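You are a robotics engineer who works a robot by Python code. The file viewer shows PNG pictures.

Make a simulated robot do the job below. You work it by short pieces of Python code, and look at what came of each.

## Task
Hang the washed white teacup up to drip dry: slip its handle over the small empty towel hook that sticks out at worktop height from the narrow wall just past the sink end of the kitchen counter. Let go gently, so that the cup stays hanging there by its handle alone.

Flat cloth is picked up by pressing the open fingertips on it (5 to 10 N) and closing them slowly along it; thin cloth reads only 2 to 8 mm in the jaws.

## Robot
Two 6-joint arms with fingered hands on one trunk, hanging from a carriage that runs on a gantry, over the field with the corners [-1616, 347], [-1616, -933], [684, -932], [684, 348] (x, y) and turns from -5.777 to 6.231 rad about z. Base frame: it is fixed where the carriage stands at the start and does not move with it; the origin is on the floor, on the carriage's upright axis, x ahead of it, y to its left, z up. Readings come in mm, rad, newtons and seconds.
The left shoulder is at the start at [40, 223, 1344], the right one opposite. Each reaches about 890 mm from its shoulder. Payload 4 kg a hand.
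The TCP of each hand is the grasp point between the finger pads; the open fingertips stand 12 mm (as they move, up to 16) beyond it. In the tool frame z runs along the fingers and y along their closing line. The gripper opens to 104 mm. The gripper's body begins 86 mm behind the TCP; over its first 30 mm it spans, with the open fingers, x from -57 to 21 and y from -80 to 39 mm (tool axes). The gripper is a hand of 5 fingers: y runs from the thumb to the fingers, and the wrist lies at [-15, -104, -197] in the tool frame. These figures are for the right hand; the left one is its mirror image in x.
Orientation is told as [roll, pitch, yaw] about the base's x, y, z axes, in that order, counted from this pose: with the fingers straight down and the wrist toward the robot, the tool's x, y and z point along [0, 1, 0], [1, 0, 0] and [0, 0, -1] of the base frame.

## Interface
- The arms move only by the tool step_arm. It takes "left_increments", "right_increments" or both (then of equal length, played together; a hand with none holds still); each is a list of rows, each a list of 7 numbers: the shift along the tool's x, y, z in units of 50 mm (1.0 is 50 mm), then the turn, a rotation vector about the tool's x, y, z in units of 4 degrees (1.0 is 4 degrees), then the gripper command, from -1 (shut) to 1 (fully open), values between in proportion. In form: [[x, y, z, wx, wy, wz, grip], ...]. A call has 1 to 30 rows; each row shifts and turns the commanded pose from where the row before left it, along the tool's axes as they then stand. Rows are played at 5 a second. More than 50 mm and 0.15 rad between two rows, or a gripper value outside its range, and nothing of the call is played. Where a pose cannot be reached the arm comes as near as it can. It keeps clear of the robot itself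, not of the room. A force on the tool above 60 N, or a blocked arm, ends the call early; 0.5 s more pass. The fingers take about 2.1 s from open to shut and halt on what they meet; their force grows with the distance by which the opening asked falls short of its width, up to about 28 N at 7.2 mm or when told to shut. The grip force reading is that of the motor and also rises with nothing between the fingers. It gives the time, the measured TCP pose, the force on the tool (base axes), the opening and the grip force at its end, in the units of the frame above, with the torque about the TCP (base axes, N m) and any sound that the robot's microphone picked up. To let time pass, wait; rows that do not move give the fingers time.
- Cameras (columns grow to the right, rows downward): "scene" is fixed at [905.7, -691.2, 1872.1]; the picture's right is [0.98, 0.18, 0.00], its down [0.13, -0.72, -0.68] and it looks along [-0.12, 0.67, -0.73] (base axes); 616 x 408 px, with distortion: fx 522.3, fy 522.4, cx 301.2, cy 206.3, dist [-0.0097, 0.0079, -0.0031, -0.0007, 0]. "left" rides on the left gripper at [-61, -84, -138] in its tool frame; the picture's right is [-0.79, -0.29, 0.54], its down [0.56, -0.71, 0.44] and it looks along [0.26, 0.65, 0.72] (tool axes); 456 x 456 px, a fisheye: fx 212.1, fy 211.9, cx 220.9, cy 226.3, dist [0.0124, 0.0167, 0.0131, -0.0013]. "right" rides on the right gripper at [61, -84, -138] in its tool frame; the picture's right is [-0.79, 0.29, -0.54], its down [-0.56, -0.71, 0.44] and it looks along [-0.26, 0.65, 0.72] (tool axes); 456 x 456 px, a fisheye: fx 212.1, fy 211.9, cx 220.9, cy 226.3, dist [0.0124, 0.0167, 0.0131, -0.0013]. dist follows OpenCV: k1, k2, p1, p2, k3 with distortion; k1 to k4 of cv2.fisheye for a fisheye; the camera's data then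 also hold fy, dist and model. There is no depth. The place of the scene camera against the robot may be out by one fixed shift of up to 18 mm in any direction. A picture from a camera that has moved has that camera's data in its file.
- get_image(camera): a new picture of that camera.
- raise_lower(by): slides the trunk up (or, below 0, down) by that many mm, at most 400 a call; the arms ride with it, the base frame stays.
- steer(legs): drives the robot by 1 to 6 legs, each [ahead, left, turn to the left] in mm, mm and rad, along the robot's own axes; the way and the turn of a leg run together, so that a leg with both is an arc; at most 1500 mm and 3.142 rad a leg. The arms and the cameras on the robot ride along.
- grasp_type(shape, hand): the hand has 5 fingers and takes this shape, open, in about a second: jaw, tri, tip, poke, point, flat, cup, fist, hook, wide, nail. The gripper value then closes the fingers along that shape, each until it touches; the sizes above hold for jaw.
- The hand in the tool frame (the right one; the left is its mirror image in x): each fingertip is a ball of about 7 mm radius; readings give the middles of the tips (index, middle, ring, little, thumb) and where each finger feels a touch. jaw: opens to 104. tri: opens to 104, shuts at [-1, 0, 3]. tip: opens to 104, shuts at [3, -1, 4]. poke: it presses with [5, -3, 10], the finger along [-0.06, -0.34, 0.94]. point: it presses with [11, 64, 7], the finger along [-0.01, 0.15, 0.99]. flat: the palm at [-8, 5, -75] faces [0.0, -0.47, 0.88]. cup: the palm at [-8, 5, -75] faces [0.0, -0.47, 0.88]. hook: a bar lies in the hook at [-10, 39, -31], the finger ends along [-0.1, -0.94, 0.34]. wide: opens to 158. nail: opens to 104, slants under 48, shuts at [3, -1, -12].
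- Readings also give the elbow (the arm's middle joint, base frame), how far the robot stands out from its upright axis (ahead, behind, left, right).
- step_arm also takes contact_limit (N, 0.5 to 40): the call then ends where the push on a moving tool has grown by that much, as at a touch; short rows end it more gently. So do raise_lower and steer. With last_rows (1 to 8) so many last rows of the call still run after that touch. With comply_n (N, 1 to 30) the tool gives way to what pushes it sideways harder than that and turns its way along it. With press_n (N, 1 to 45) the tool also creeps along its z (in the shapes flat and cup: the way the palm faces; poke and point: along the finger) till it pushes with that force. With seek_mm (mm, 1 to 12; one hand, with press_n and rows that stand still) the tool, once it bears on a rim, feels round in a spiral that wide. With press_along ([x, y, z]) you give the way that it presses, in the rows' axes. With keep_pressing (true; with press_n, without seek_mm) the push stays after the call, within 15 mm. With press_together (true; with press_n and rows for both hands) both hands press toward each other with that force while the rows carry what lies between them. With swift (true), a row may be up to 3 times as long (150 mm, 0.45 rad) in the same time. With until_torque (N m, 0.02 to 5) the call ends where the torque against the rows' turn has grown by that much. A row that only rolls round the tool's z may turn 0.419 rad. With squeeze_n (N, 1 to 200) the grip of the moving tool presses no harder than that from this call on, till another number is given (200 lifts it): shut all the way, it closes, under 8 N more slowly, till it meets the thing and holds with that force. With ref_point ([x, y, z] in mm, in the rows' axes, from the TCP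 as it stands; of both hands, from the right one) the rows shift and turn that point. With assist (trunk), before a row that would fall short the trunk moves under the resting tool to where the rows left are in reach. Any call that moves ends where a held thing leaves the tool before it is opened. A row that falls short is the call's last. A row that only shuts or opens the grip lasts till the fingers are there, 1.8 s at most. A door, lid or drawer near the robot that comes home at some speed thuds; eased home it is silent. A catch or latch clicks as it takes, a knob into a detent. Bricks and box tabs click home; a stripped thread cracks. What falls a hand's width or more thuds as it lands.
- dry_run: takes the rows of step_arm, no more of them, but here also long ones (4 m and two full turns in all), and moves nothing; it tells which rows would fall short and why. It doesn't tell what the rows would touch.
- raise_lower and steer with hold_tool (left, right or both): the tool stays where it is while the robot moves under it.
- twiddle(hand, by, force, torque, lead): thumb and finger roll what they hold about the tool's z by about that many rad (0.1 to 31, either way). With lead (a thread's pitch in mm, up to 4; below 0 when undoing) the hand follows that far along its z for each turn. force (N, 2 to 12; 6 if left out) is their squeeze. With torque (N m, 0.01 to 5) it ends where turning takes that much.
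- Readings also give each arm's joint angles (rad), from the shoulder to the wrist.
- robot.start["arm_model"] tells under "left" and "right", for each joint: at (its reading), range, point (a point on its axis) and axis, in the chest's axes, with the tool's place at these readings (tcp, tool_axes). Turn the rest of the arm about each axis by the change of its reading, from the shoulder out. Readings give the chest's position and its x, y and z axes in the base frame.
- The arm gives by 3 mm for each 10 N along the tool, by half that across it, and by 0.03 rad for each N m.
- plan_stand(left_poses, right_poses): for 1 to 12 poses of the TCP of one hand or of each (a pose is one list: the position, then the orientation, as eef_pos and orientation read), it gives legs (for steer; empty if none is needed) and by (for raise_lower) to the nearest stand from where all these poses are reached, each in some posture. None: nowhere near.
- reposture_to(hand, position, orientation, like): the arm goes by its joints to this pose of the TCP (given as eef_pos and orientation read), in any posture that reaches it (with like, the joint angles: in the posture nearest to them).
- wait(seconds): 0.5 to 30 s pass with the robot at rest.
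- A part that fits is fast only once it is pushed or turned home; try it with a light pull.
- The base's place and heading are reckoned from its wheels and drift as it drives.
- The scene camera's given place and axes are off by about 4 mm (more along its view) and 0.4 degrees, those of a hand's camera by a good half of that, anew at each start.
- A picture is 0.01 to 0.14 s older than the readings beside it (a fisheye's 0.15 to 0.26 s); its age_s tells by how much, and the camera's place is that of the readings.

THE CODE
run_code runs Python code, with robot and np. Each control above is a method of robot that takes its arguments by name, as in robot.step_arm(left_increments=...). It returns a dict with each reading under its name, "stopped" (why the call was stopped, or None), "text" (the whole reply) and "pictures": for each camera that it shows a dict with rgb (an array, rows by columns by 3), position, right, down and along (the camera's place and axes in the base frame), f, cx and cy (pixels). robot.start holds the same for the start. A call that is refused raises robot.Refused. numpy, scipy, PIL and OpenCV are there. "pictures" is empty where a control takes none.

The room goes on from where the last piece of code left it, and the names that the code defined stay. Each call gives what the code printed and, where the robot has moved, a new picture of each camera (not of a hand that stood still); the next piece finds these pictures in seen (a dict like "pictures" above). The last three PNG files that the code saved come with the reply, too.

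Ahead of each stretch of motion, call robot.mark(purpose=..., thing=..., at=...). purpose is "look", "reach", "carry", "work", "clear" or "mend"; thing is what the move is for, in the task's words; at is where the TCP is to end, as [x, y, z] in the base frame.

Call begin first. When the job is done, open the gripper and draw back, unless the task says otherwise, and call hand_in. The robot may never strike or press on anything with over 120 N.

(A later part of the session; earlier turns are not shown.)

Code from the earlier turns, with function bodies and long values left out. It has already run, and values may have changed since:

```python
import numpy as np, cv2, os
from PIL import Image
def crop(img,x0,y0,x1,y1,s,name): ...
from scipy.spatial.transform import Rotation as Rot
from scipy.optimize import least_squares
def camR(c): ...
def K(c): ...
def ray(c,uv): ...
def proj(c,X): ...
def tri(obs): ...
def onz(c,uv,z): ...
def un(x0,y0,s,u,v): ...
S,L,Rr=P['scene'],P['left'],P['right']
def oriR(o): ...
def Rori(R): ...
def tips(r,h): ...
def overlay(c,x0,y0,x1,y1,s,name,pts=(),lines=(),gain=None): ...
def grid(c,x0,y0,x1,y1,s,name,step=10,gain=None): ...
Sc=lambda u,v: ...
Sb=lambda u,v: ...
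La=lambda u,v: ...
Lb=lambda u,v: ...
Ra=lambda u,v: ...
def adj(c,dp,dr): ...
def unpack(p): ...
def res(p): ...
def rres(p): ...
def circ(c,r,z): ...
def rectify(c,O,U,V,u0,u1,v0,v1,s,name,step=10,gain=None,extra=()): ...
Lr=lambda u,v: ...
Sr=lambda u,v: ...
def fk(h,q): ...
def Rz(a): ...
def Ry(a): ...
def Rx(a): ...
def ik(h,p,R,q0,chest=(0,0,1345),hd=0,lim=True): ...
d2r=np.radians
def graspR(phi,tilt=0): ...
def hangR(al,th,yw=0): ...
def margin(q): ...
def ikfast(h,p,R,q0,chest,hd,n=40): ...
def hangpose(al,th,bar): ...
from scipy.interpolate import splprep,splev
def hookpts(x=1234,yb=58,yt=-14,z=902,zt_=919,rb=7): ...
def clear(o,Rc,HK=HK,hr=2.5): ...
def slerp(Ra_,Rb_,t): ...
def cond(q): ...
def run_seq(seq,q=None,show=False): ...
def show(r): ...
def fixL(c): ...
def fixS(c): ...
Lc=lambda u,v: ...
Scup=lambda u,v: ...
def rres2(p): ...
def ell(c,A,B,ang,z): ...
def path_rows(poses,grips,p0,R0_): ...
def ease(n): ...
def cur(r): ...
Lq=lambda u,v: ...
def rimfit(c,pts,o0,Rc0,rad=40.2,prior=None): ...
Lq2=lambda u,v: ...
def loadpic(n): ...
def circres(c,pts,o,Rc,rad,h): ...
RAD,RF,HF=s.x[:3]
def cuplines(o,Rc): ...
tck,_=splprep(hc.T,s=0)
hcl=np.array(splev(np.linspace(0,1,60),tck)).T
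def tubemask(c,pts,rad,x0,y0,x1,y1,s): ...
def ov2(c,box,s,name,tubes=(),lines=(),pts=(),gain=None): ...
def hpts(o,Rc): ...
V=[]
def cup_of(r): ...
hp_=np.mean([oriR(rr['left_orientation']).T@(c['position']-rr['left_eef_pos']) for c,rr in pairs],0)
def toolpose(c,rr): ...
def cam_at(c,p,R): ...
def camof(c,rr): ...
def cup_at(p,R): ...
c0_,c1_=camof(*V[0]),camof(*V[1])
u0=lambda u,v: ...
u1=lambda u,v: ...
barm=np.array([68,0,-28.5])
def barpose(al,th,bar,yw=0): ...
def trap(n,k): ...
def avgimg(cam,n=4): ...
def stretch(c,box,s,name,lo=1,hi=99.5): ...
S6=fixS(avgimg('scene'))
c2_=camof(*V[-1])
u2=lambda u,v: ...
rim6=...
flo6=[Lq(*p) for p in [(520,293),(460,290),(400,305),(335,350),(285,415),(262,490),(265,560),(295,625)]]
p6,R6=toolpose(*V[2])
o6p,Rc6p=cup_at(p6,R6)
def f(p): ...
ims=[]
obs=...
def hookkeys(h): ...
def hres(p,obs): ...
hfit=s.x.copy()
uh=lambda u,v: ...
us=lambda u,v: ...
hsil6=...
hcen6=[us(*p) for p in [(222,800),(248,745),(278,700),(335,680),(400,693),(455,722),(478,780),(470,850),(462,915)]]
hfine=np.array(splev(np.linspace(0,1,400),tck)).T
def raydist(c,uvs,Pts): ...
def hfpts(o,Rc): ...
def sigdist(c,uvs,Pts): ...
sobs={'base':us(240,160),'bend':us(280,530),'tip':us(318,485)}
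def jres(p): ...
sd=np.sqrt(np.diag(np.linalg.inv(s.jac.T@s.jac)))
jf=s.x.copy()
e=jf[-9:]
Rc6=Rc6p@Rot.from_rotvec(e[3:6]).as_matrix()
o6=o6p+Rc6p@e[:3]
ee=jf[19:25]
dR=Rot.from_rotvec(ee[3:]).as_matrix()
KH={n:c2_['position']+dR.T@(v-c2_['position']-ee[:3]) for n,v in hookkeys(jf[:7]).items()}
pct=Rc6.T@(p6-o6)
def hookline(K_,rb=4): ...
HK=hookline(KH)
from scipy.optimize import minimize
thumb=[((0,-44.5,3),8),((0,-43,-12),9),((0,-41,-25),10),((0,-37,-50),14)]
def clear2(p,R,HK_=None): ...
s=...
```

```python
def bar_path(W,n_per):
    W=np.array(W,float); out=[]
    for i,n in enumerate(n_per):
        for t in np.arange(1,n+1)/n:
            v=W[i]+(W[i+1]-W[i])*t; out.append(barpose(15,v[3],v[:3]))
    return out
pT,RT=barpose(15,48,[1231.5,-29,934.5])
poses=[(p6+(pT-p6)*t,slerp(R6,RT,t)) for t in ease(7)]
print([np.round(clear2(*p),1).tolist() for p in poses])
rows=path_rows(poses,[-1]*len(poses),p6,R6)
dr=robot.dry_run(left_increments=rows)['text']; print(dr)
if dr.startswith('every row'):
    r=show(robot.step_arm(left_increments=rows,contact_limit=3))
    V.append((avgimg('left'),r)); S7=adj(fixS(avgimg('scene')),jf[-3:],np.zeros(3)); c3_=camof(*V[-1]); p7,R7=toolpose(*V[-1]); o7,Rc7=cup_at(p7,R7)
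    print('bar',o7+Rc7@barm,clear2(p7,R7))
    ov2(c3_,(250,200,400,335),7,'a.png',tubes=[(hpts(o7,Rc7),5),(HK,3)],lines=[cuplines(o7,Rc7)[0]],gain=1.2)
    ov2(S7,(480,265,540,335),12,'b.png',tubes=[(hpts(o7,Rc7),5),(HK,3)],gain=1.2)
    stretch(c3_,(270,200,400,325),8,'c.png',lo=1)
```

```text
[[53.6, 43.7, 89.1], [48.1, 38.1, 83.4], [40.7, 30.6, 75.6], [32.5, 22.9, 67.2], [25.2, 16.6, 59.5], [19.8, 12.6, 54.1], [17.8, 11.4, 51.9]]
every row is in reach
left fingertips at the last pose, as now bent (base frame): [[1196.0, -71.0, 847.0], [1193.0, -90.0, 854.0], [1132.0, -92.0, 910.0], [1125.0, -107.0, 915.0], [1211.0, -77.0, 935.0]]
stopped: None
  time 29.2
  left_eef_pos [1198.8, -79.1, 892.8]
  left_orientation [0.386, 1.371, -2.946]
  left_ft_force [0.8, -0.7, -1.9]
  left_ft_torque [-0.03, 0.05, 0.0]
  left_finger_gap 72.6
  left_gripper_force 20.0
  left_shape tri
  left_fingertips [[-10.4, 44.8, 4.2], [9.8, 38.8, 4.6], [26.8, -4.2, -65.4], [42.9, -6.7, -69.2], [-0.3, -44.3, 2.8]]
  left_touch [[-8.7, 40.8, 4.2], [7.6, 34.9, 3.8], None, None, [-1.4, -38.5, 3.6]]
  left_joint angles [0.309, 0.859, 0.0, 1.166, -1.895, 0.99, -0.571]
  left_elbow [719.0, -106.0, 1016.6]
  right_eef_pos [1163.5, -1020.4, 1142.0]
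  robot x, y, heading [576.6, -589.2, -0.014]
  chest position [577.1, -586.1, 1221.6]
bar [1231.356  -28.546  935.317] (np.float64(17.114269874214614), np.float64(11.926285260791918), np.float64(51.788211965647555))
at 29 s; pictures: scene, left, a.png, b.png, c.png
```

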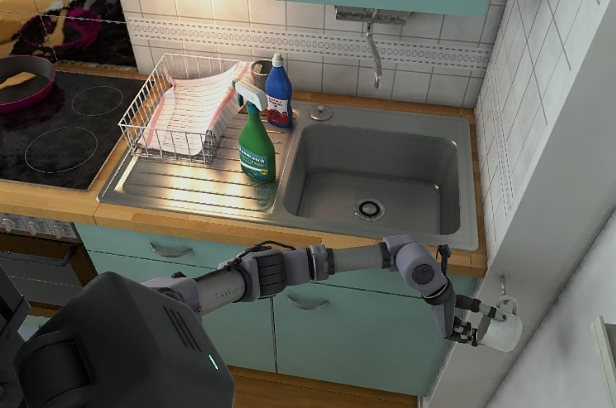

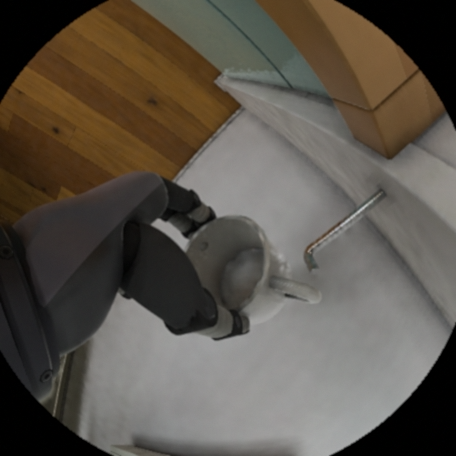

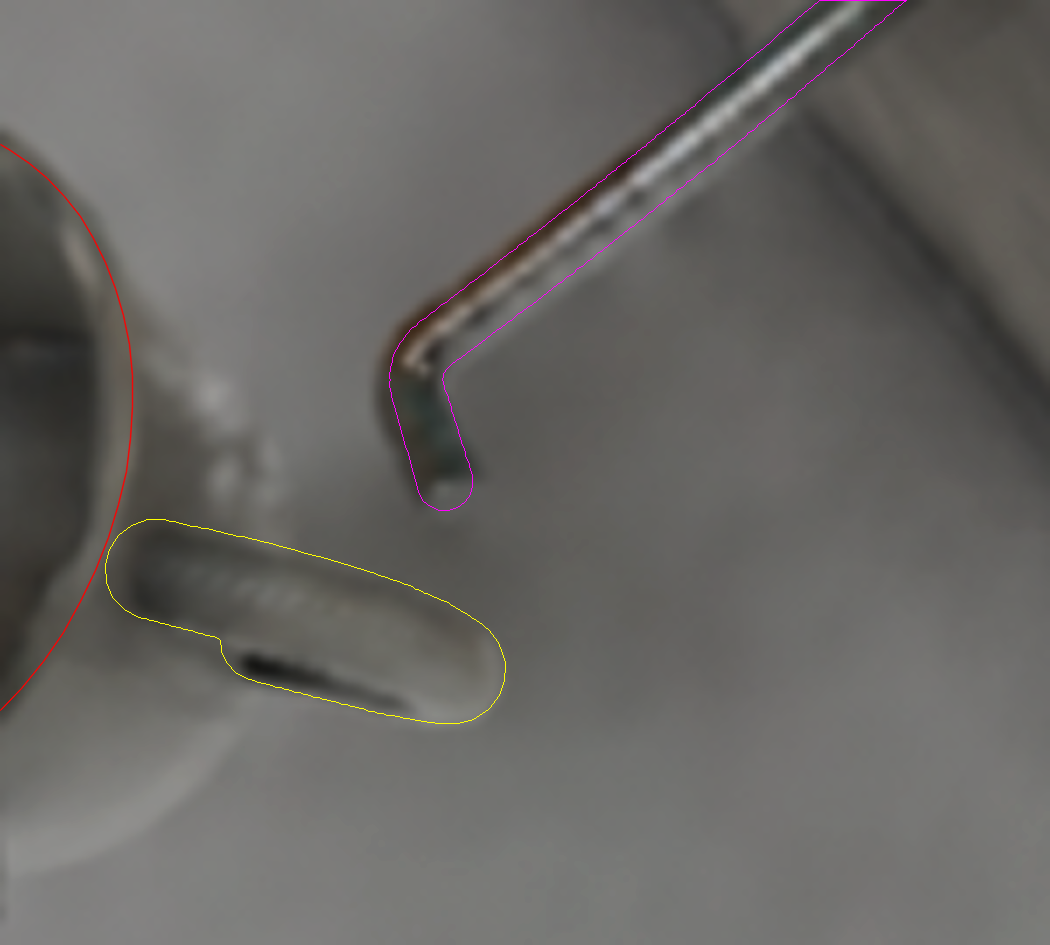

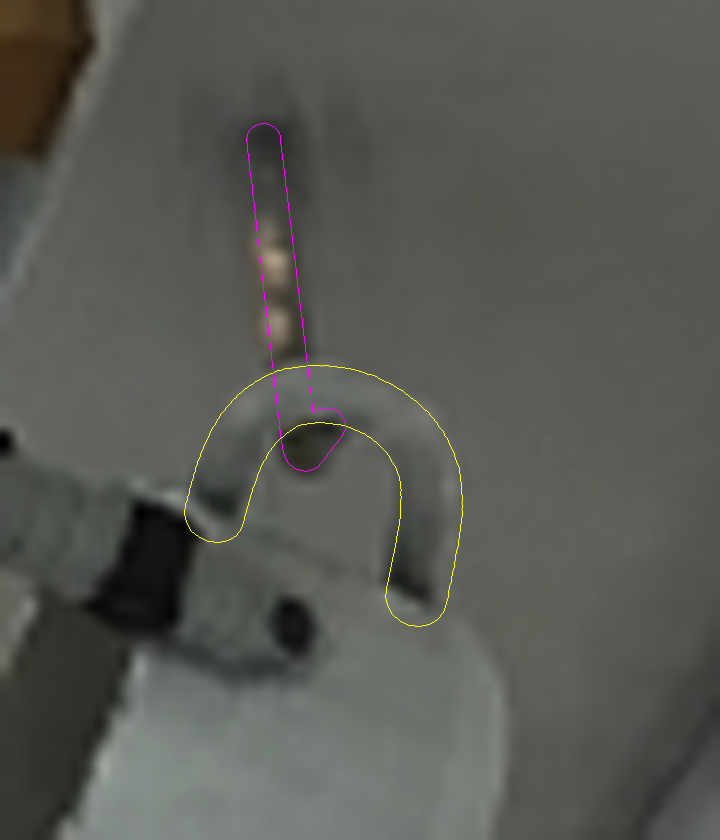

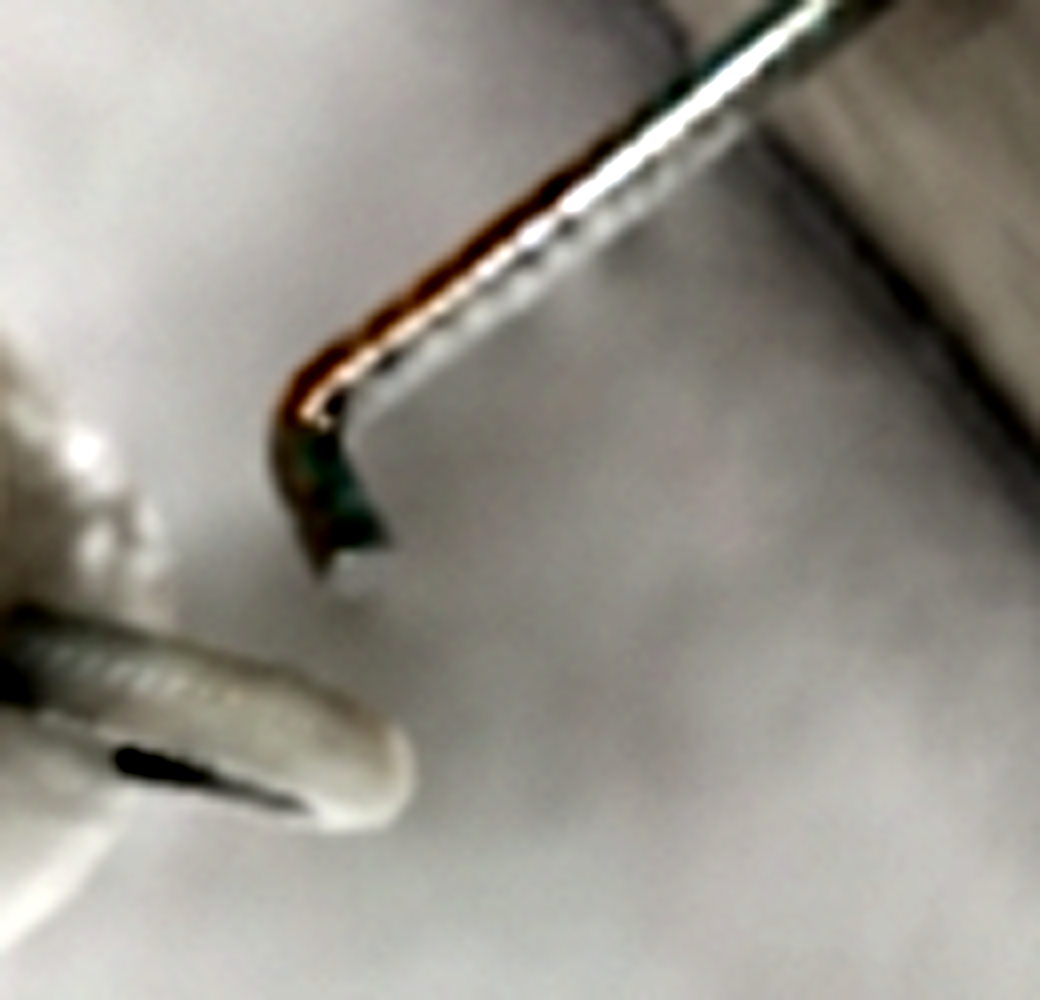

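```python
b7=o7+Rc7@barm
W=[[*b7,48],[1231.5,-21,933.5,48],[1232,-16.5,931,48],[1233,-12.5,926.5,47],[1234,-9,920.5,44],[1233.5,-6,916,36],[1234,-5,915.3,20],[1234,-5,914,5]]
poses=bar_path(W,[2,1,2,2,2,4,5])
print([round(min(clear2(*p)),1) for p in poses])
print([(p+R@hp_).round().tolist() for p,R in poses[::4]])
rows=path_rows(poses,[-1]*len(poses),p7,R7)
dr=robot.dry_run(left_increments=rows)['text']; print(dr)
def look(r,box=(230,200,400,350)):
    V.append((avgimg('left'),r)); Sx=adj(fixS(avgimg('scene')),jf[-3:],np.zeros(3)); c=camof(*V[-1]); p,R=toolpose(*V[-1]); o,Rc=cup_at(p,R)
    print('bar',o+Rc@barm,np.round(clear2(p,R),1),'handle dir',Rc[:,0],'axis',Rc[:,2])
    ov2(c,box,6,'a.png',tubes=[(hpts(o,Rc),5),(HK,3)],lines=[cuplines(o,Rc)[0]],gain=1.2)
    ov2(Sx,(465,265,540,345),12,'b.png',tubes=[(hpts(o,Rc),5),(HK,3)],gain=1.2)
    stretch(c,box,6,'c.png',lo=1)
    return p,R
if dr.startswith('every row'):
    r=show(robot.step_arm(left_increments=rows,contact_limit=3))
    p8,R8=look(r)
```

```text
[np.float64(9.8), np.float64(8.3), np.float64(6.4), np.float64(5.4), np.float64(4.7), np.float64(4.2), np.float64(4.2), np.float64(4.4), np.float64(5.2), np.float64(5.4), np.float64(5.6), np.float64(6.1), np.float64(6.1), np.float64(5.8), np.float64(5.6), np.float64(5.3), np.float64(5.0), np.float64(4.8)]
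[[1093.0, 14.0, 995.0], [1095.0, 25.0, 988.0], [1095.0, 19.0, 983.0], [1096.0, 1.0, 987.0], [1096.0, -14.0, 986.0]]
every row is in reach
left fingertips at the last pose, as now bent (base frame): [[1199.0, 24.0, 820.0], [1196.0, 4.0, 812.0], [1135.0, -35.0, 852.0], [1128.0, -49.0, 846.0], [1213.0, -41.0, 880.0]]
stopped: None
  time 33.5
  left_eef_pos [1201.0, -13.0, 848.9]
  left_orientation [-1.153, 0.841, 1.872]
  left_ft_force [-0.3, 0.5, -1.5]
  left_ft_torque [-0.02, 0.05, 0.01]
  left_finger_gap 71.7
  left_gripper_force 20.0
  left_shape tri
  left_fingertips [[-9.4, 43.5, 4.6], [9.8, 38.8, 4.6], [26.8, -4.2, -65.4], [42.9, -6.7, -69.2], [-0.3, -44.3, 2.8]]
  left_touch [[-8.0, 40.7, 4.6], [8.4, 35.1, 4.5], None, None, [-1.8, -40.3, 3.2]]
  left_joint angles [0.279, 0.801, 0.0, 1.234, -2.681, 0.81, -0.546]
  left_elbow [718.5, -121.3, 999.1]
  right_eef_pos [1163.5, -1020.4, 1142.0]
  robot x, y, heading [576.6, -589.1, -0.014]
  chest position [577.1, -586.1, 1221.6]
bar [1234.49    -4.809  914.045] [ 9.8  5.  24.9] handle dir [0.262 0.086 0.961] axis [-0.965  0.026  0.261]
at 33 s; pictures: scene, left, a.png, b.png, c.png
```

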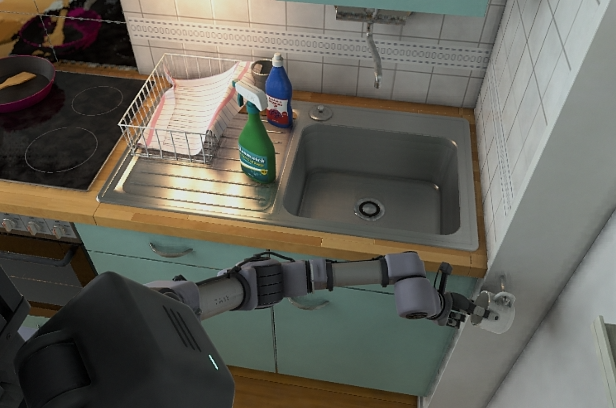

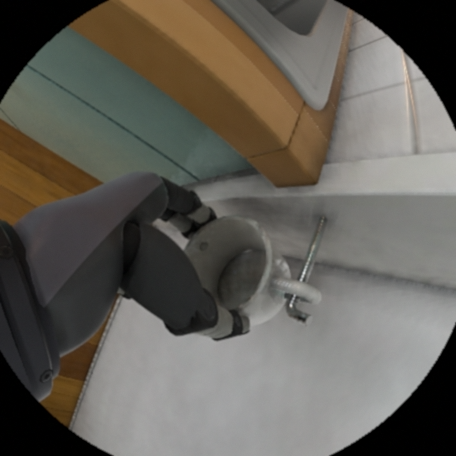

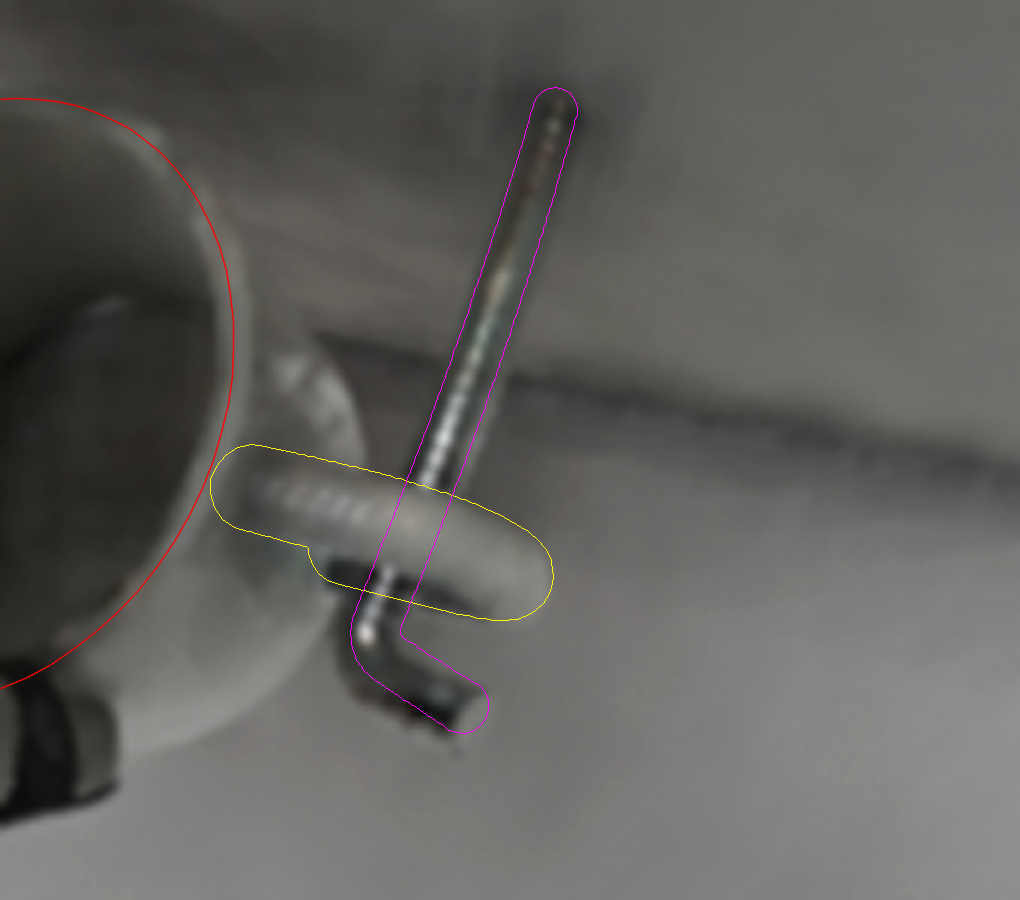

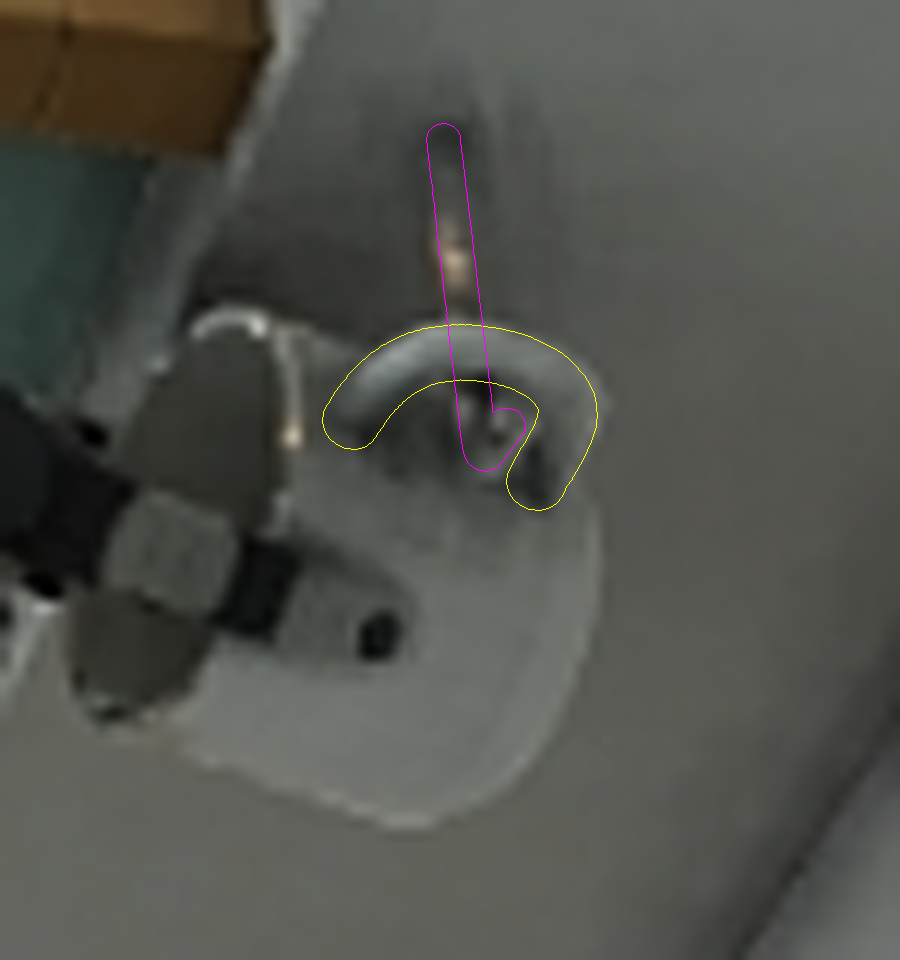

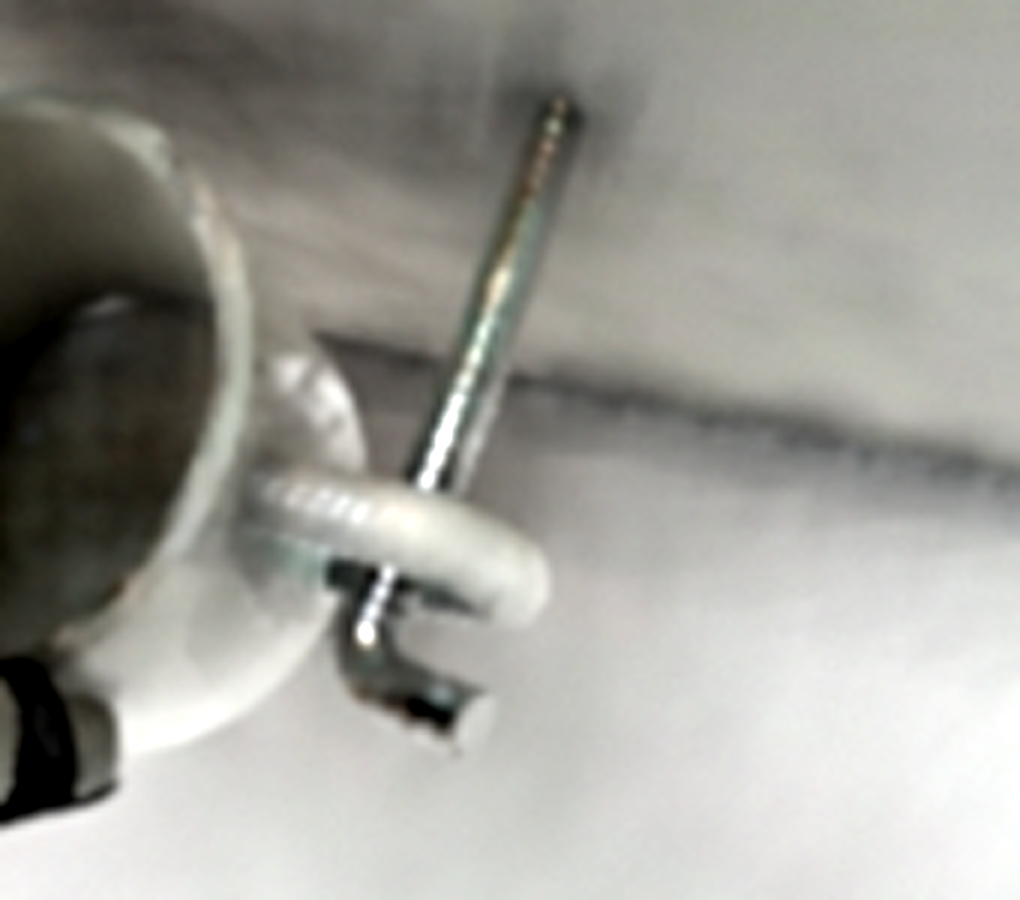

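```python
o8,Rc8=cup_at(p8,R8); b8=o8+Rc8@barm
poses=bar_path([[*b8,5],[1235.5,-5,909.0,2.5]],[5]); poses+=[poses[-1]]*3
rows=path_rows(poses,[-1]*len(poses),p8,R8)
dr=robot.dry_run(left_increments=rows)['text']; print(dr)
if dr.startswith('every row'):
    r=show(robot.step_arm(left_increments=rows,contact_limit=2.5))
    p9,R9=look(r)
```

```text
every row is in reach
left fingertips at the last pose, as now bent (base frame): [[1201.0, 27.0, 816.0], [1197.0, 9.0, 807.0], [1136.0, -33.0, 845.0], [1129.0, -46.0, 839.0], [1215.0, -39.0, 873.0]]
stopped: stopped in row 8 (left hand): the force on the tool changed by as much as was asked; the commanded pose now lies on the row's line, as far along as the tool got
  time 36.0
  left_eef_pos [1203.4, -10.0, 842.1]
  left_orientation [-1.179, 0.796, 1.858]
  left_ft_force [1.0, -0.1, 0.6]
  left_mean force [0.53, -0.58, 0.02]
  left_ft_torque [0.03, 0.03, 0.0]
  left_finger_gap 71.3
  left_gripper_force 19.8
  left_shape tri
  left_fingertips [[-8.4, 43.4, 5.1], [10.5, 37.7, 3.5], [26.8, -4.2, -65.4], [42.9, -6.7, -69.2], [0.4, -45.9, 3.9]]
  left_touch [[-8.6, 38.9, 4.0], [8.4, 33.4, 4.0], None, None, [-1.3, -39.8, 3.2]]
  left_joint angles [0.281, 0.784, 0.0, 1.227, -2.754, 0.791, -0.532]
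  left_elbow [720.1, -122.6, 994.2]
  right_eef_pos [1163.7, -1020.3, 1142.0]
  robot x, y, heading [576.6, -589.2, -0.014]
  chest position [577.3, -586.0, 1221.6]
bar [1235.506   -5.01   908.285] [15.3 -0.7 28.6] handle dir [0.258 0.042 0.965] axis [-0.966  0.01   0.258]
at 36 s; pictures: scene, left, a.png, b.png, c.png
```

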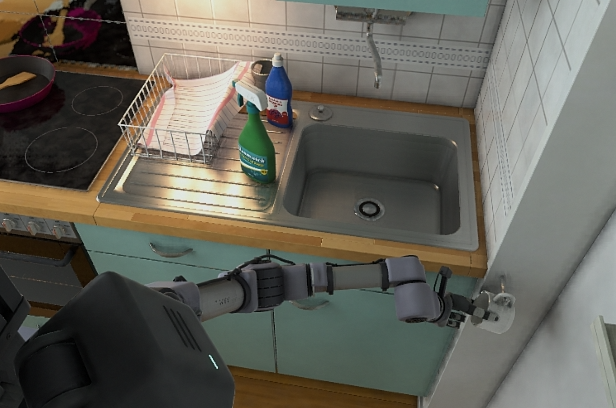

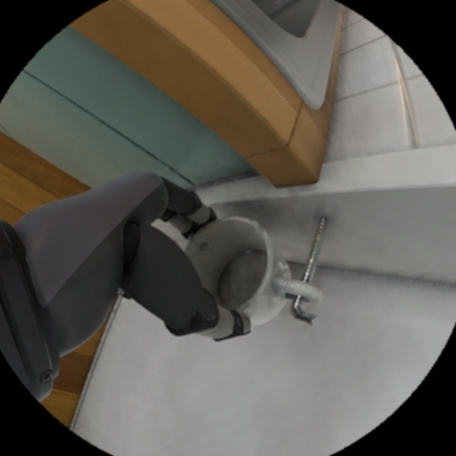

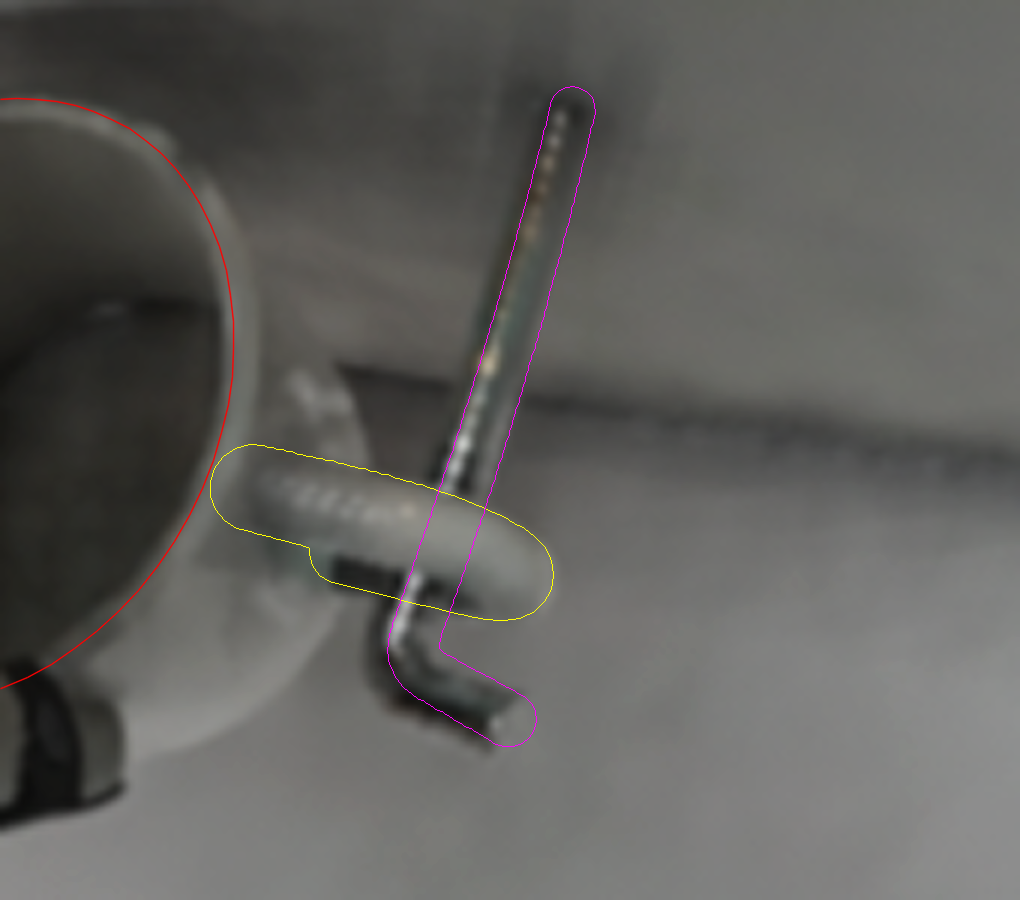

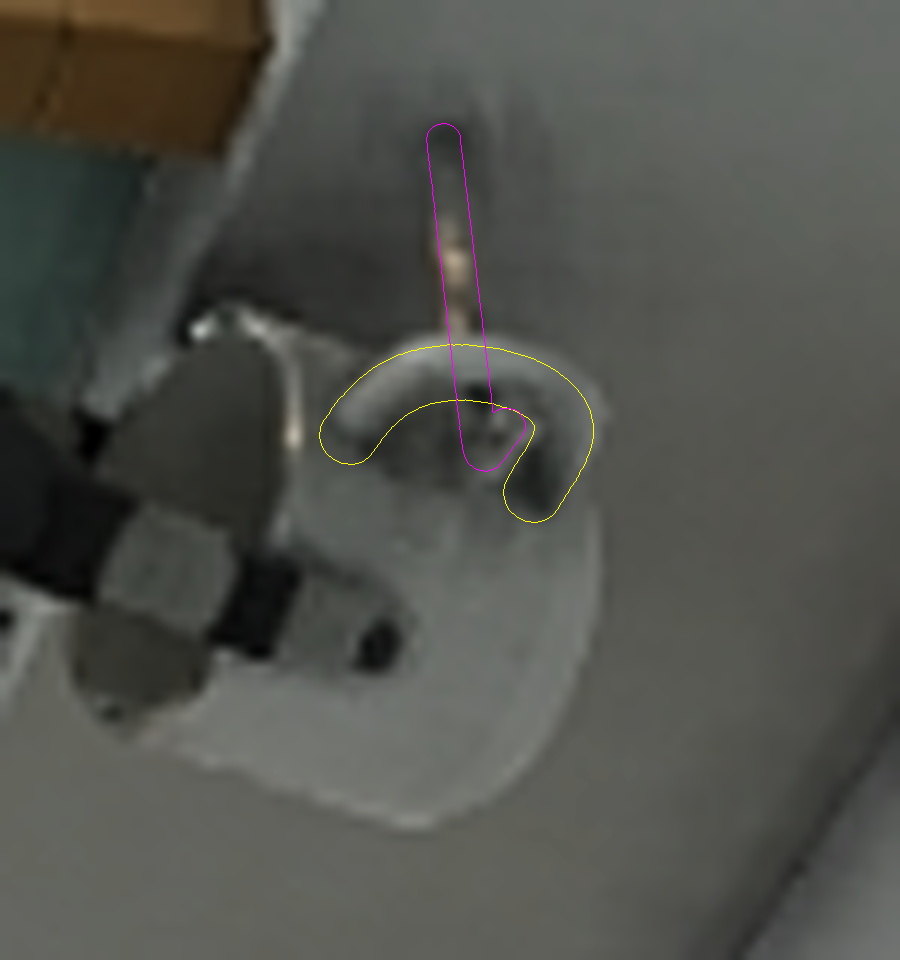

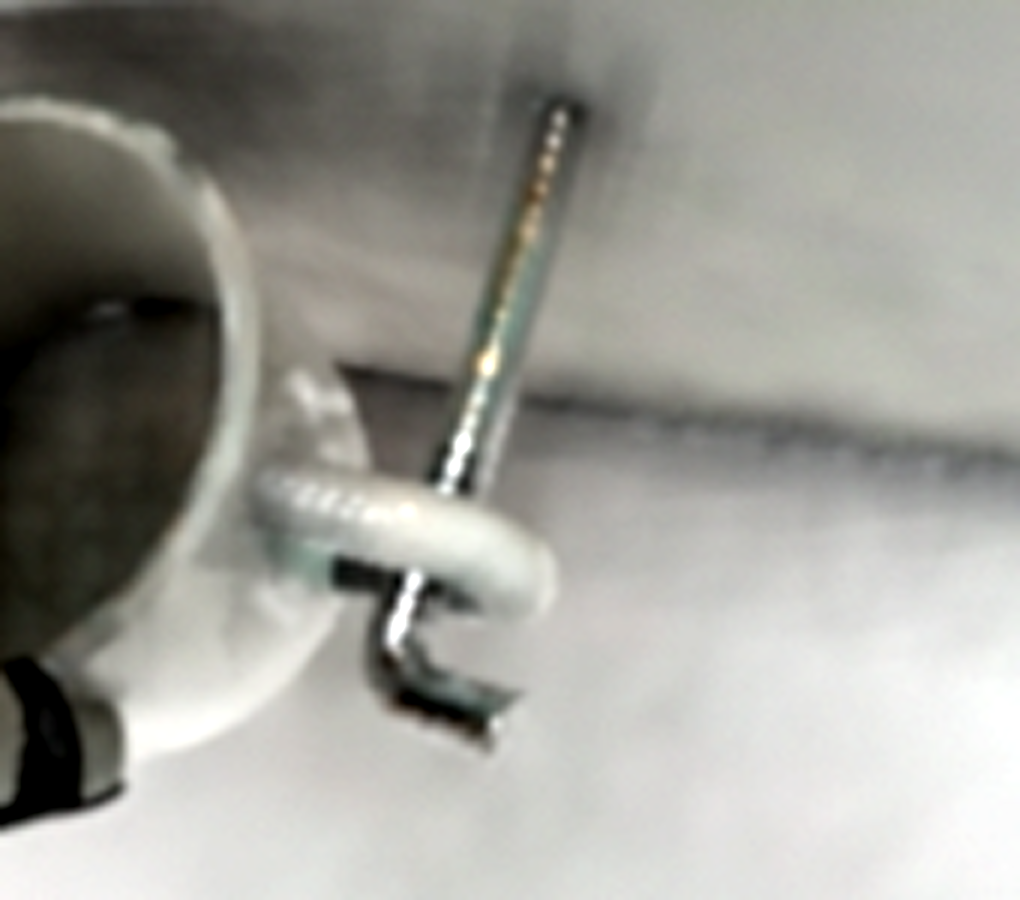

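```python
robot.mark(purpose='clear',thing='white teacup',at=[1085,-45,865])
r=show(robot.step_arm(left_increments=[[0,0,0,0,0,0,g_] for g_ in (.42,.5,.58,.66,.78,.92,.92)]))
print(r['text'][-300:])
p10,R10=look(r,box=(160,180,360,360))
```

```text
stopped: None
  time 38.5
  left_eef_pos [1203.2, -9.9, 842.1]
  left_orientation [-1.179, 0.796, 1.858]
  left_ft_force [-0.2, 0.5, -0.9]
  left_mean force [0.37, -0.05, 0.12]
  left_ft_torque [-0.02, 0.0, 0.0]
  left_finger_gap 96.9
  left_gripper_force 0.0
  left_shape tri
  left_fingertips [[-10.9, 55.8, 5.2], [10.3, 56.6, 4.2], [26.1, -6.1, -56.8], [42.1, -9.8, -60.8], [-0.1, -56.7, 1.6]]
  left_joint angles [0.279, 0.784, 0.0, 1.227, -2.752, 0.789, -0.531]
  left_elbow [720.1, -122.6, 994.2]
  right_eef_pos [1163.6, -1020.3, 1142.0]
  robot x, y, heading [576.6, -589.2, -0.014]
  chest position [577.2, -586.0, 1221.6]
ts allow a turn about the tool's z of: [0.0, -1.745]
trunk travel left (down, up): [-634.0, 166.0]
robot x, y, heading: [576.6, -589.2, -0.014]
stands out: [668.0, 94.0, 642.0, 487.0]
chest position: [577.2, -586.0, 1221.6]
chest axes: [[0.9999, -0.0136, 0.0], [0.0136, 0.9999, 0.0], [0.0, 0.0, 1.0]]
bar [1235.254   -4.89   908.311] [15.3 -0.7 28.6] handle dir [0.258 0.042 0.965] axis [-0.966  0.01   0.258]
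at 38 s; pictures: scene, left, a.png, b.png, c.png
```

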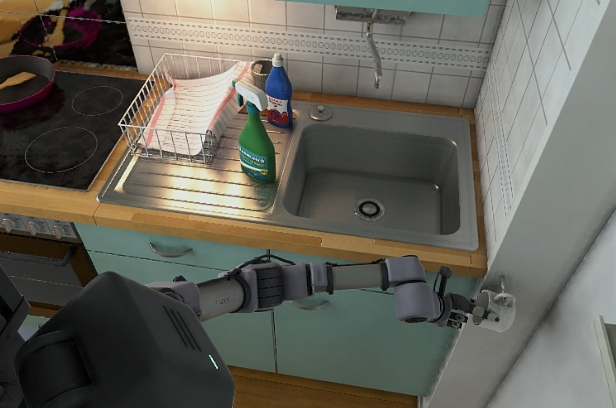

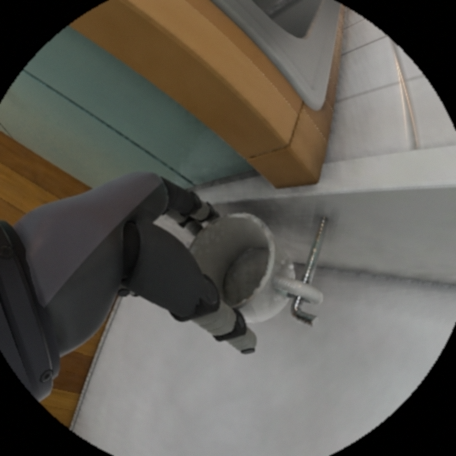

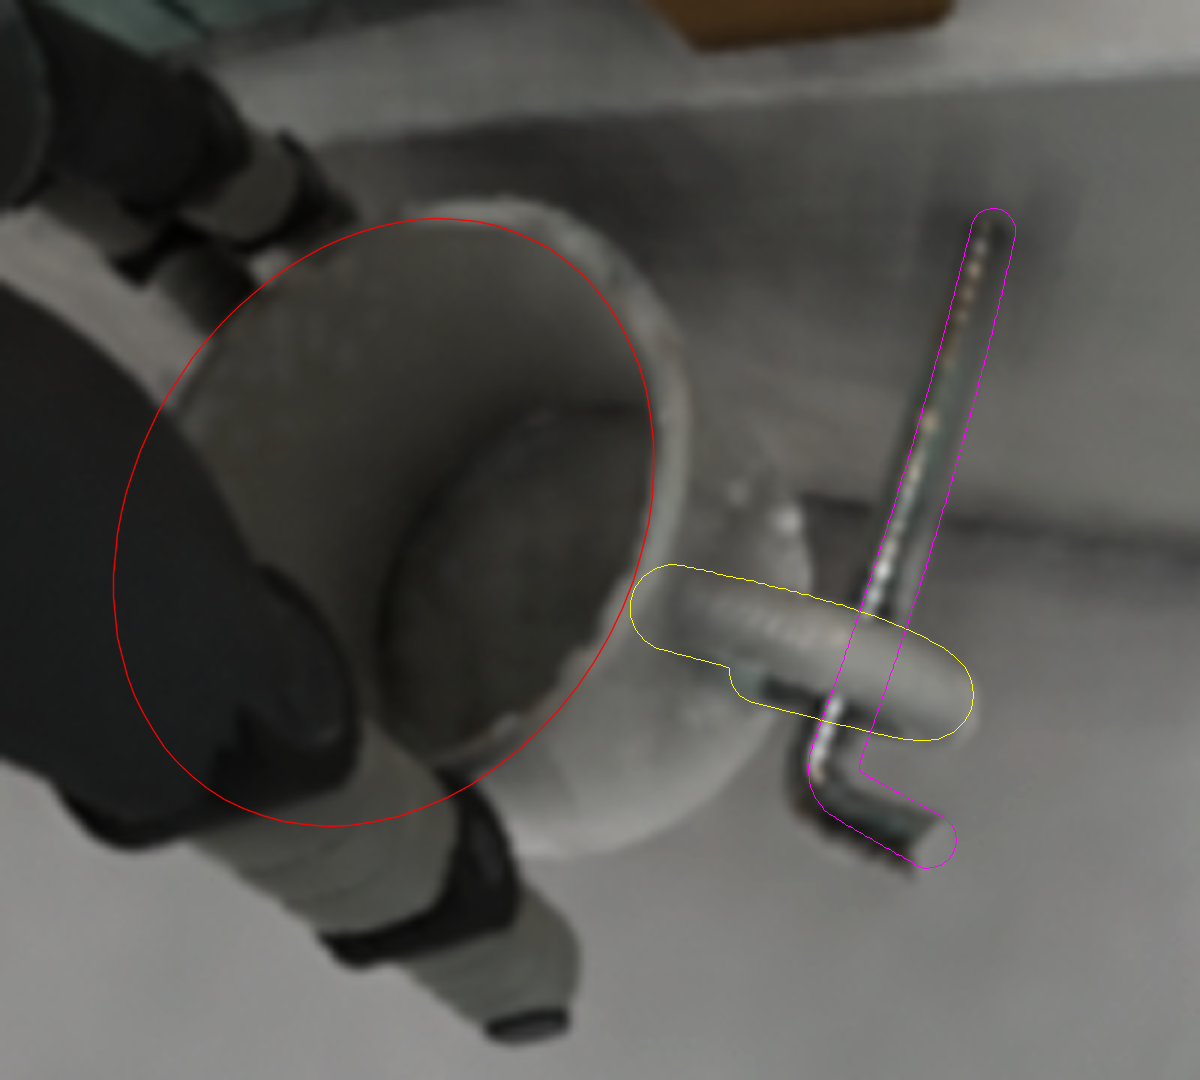

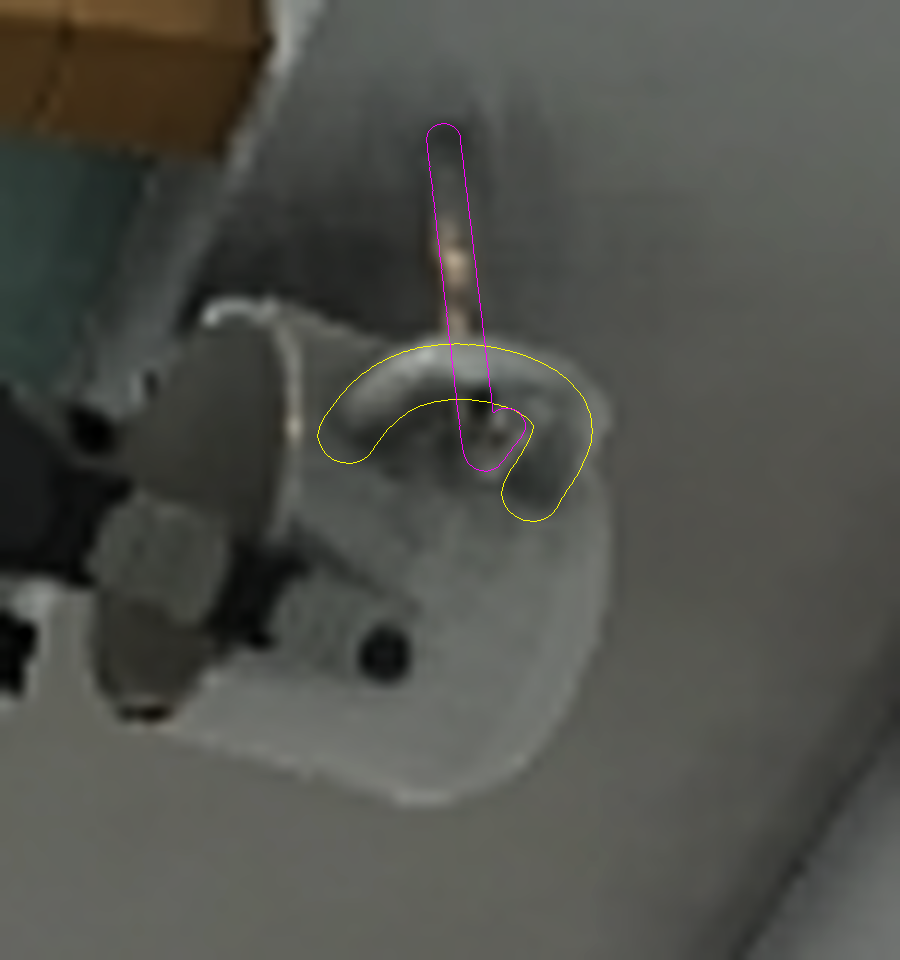

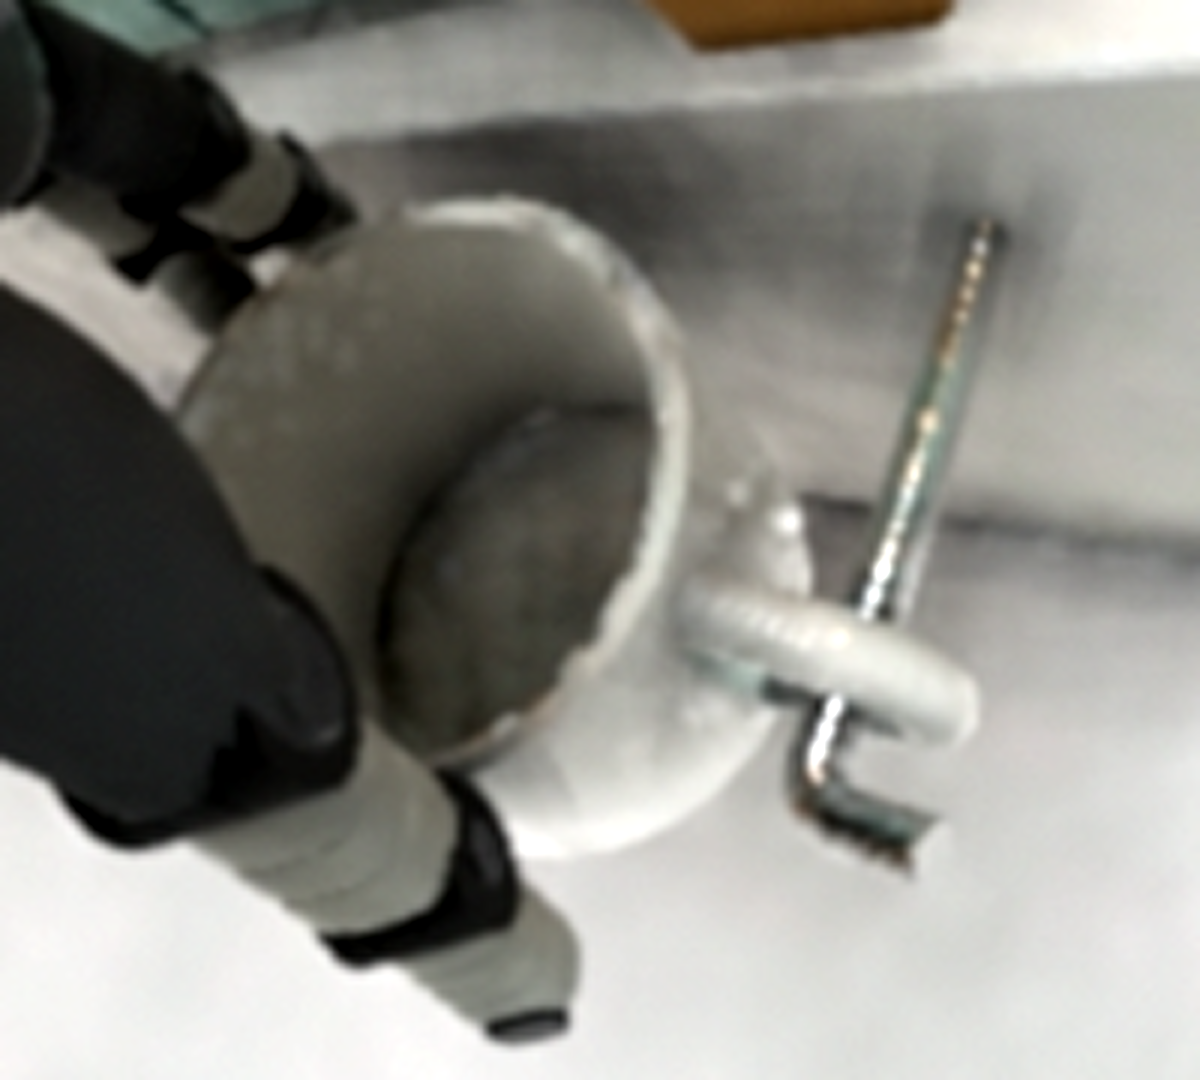

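```python
dback=np.array([-.975,0,.22]); Rend=Rx(-d2r(14))@R10
poses=[]
for t in ease(12):
    s_=135*t; u=np.clip((s_-40)/95,0,1); u=u*u*(3-2*u)
    poses.append((p10+dback*s_+np.array([0,-35*u,0]),slerp(R10,Rend,u)))
rows=path_rows(poses,[.92]*5+[1]*7,p10,R10)
dr=robot.dry_run(left_increments=rows)['text']; print(dr, poses[-1][0])
if dr.startswith('every row'):
    robot.mark(purpose='clear',thing='white teacup',at=[float(v) for v in poses[-1][0].round()])
    r=show(robot.step_arm(left_increments=rows))
    La_=robot.get_image(camera='left')['pictures']['left']
    w=robot.wait(seconds=3); print(w['text'][-200:], [k for k in w if 'sound' in k])
    Lb_=robot.get_image(camera='left')['pictures']['left']; Sf=avgimg('scene')
    i1=stretch(La_,(190,150,330,290),6,'a.png'); i2=stretch(Lb_,(190,150,330,290),6,'a.png'); Image.fromarray(np.hstack([i1,i2])).save('a.png')
    stretch(Sf,(455,255,545,355),9,'b.png')
    d=np.abs(Sf['rgb'].astype(int)-S['rgb'].astype(int)).sum(2)
    Image.fromarray(cv2.resize(np.clip(d*2,0,255).astype(np.uint8),None,fx=2,fy=2)).save('c.png')
```

```text
every row is in reach
left fingertips at the last pose, as now bent (base frame): [[1066.0, -9.0, 829.0], [1062.0, -26.0, 818.0], [1014.0, -67.0, 882.0], [1006.0, -82.0, 878.0], [1084.0, -72.0, 921.0]] [1071.386  -44.675  872.421]
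stopped: None
  time 41.2
  left_eef_pos [1069.8, -43.7, 874.3]
  left_orientation [-1.051, 1.022, 1.963]
  left_ft_force [-0.5, -0.3, 0.2]
  left_ft_torque [0.01, 0.0, -0.02]
  left_finger_gap 102.4
  left_gripper_force 0.0
  left_shape tri
  left_fingertips [[-10.5, 57.6, 2.8], [9.4, 59.1, 4.5], [26.1, -6.1, -56.8], [42.1, -9.8, -60.8], [0.8, -59.1, 1.9]]
  left_joint angles [-0.377, 1.393, 0.0, 1.73, -2.45, 0.637, 0.236]
  left_elbow [630.1, -26.8, 1154.2]
  right_eef_pos [1163.7, -1020.2, 1142.0]
  robot x, y, heading [576.6, -589.2, -0.014]
  chest position [577.3, -585.9, 1221.7]
obot x, y, heading: [576.6, -589.2, -0.014]
stands out: [668.0, 94.0, 632.0, 487.0]
chest position: [577.2, -586.0, 1221.6]
chest axes: [[0.9999, -0.0136, 0.0], [0.0136, 0.9999, 0.0], [0.0, 0.0, 1.0]] []
at 44 s; pictures: scene, left, a.png, b.png, c.png
```

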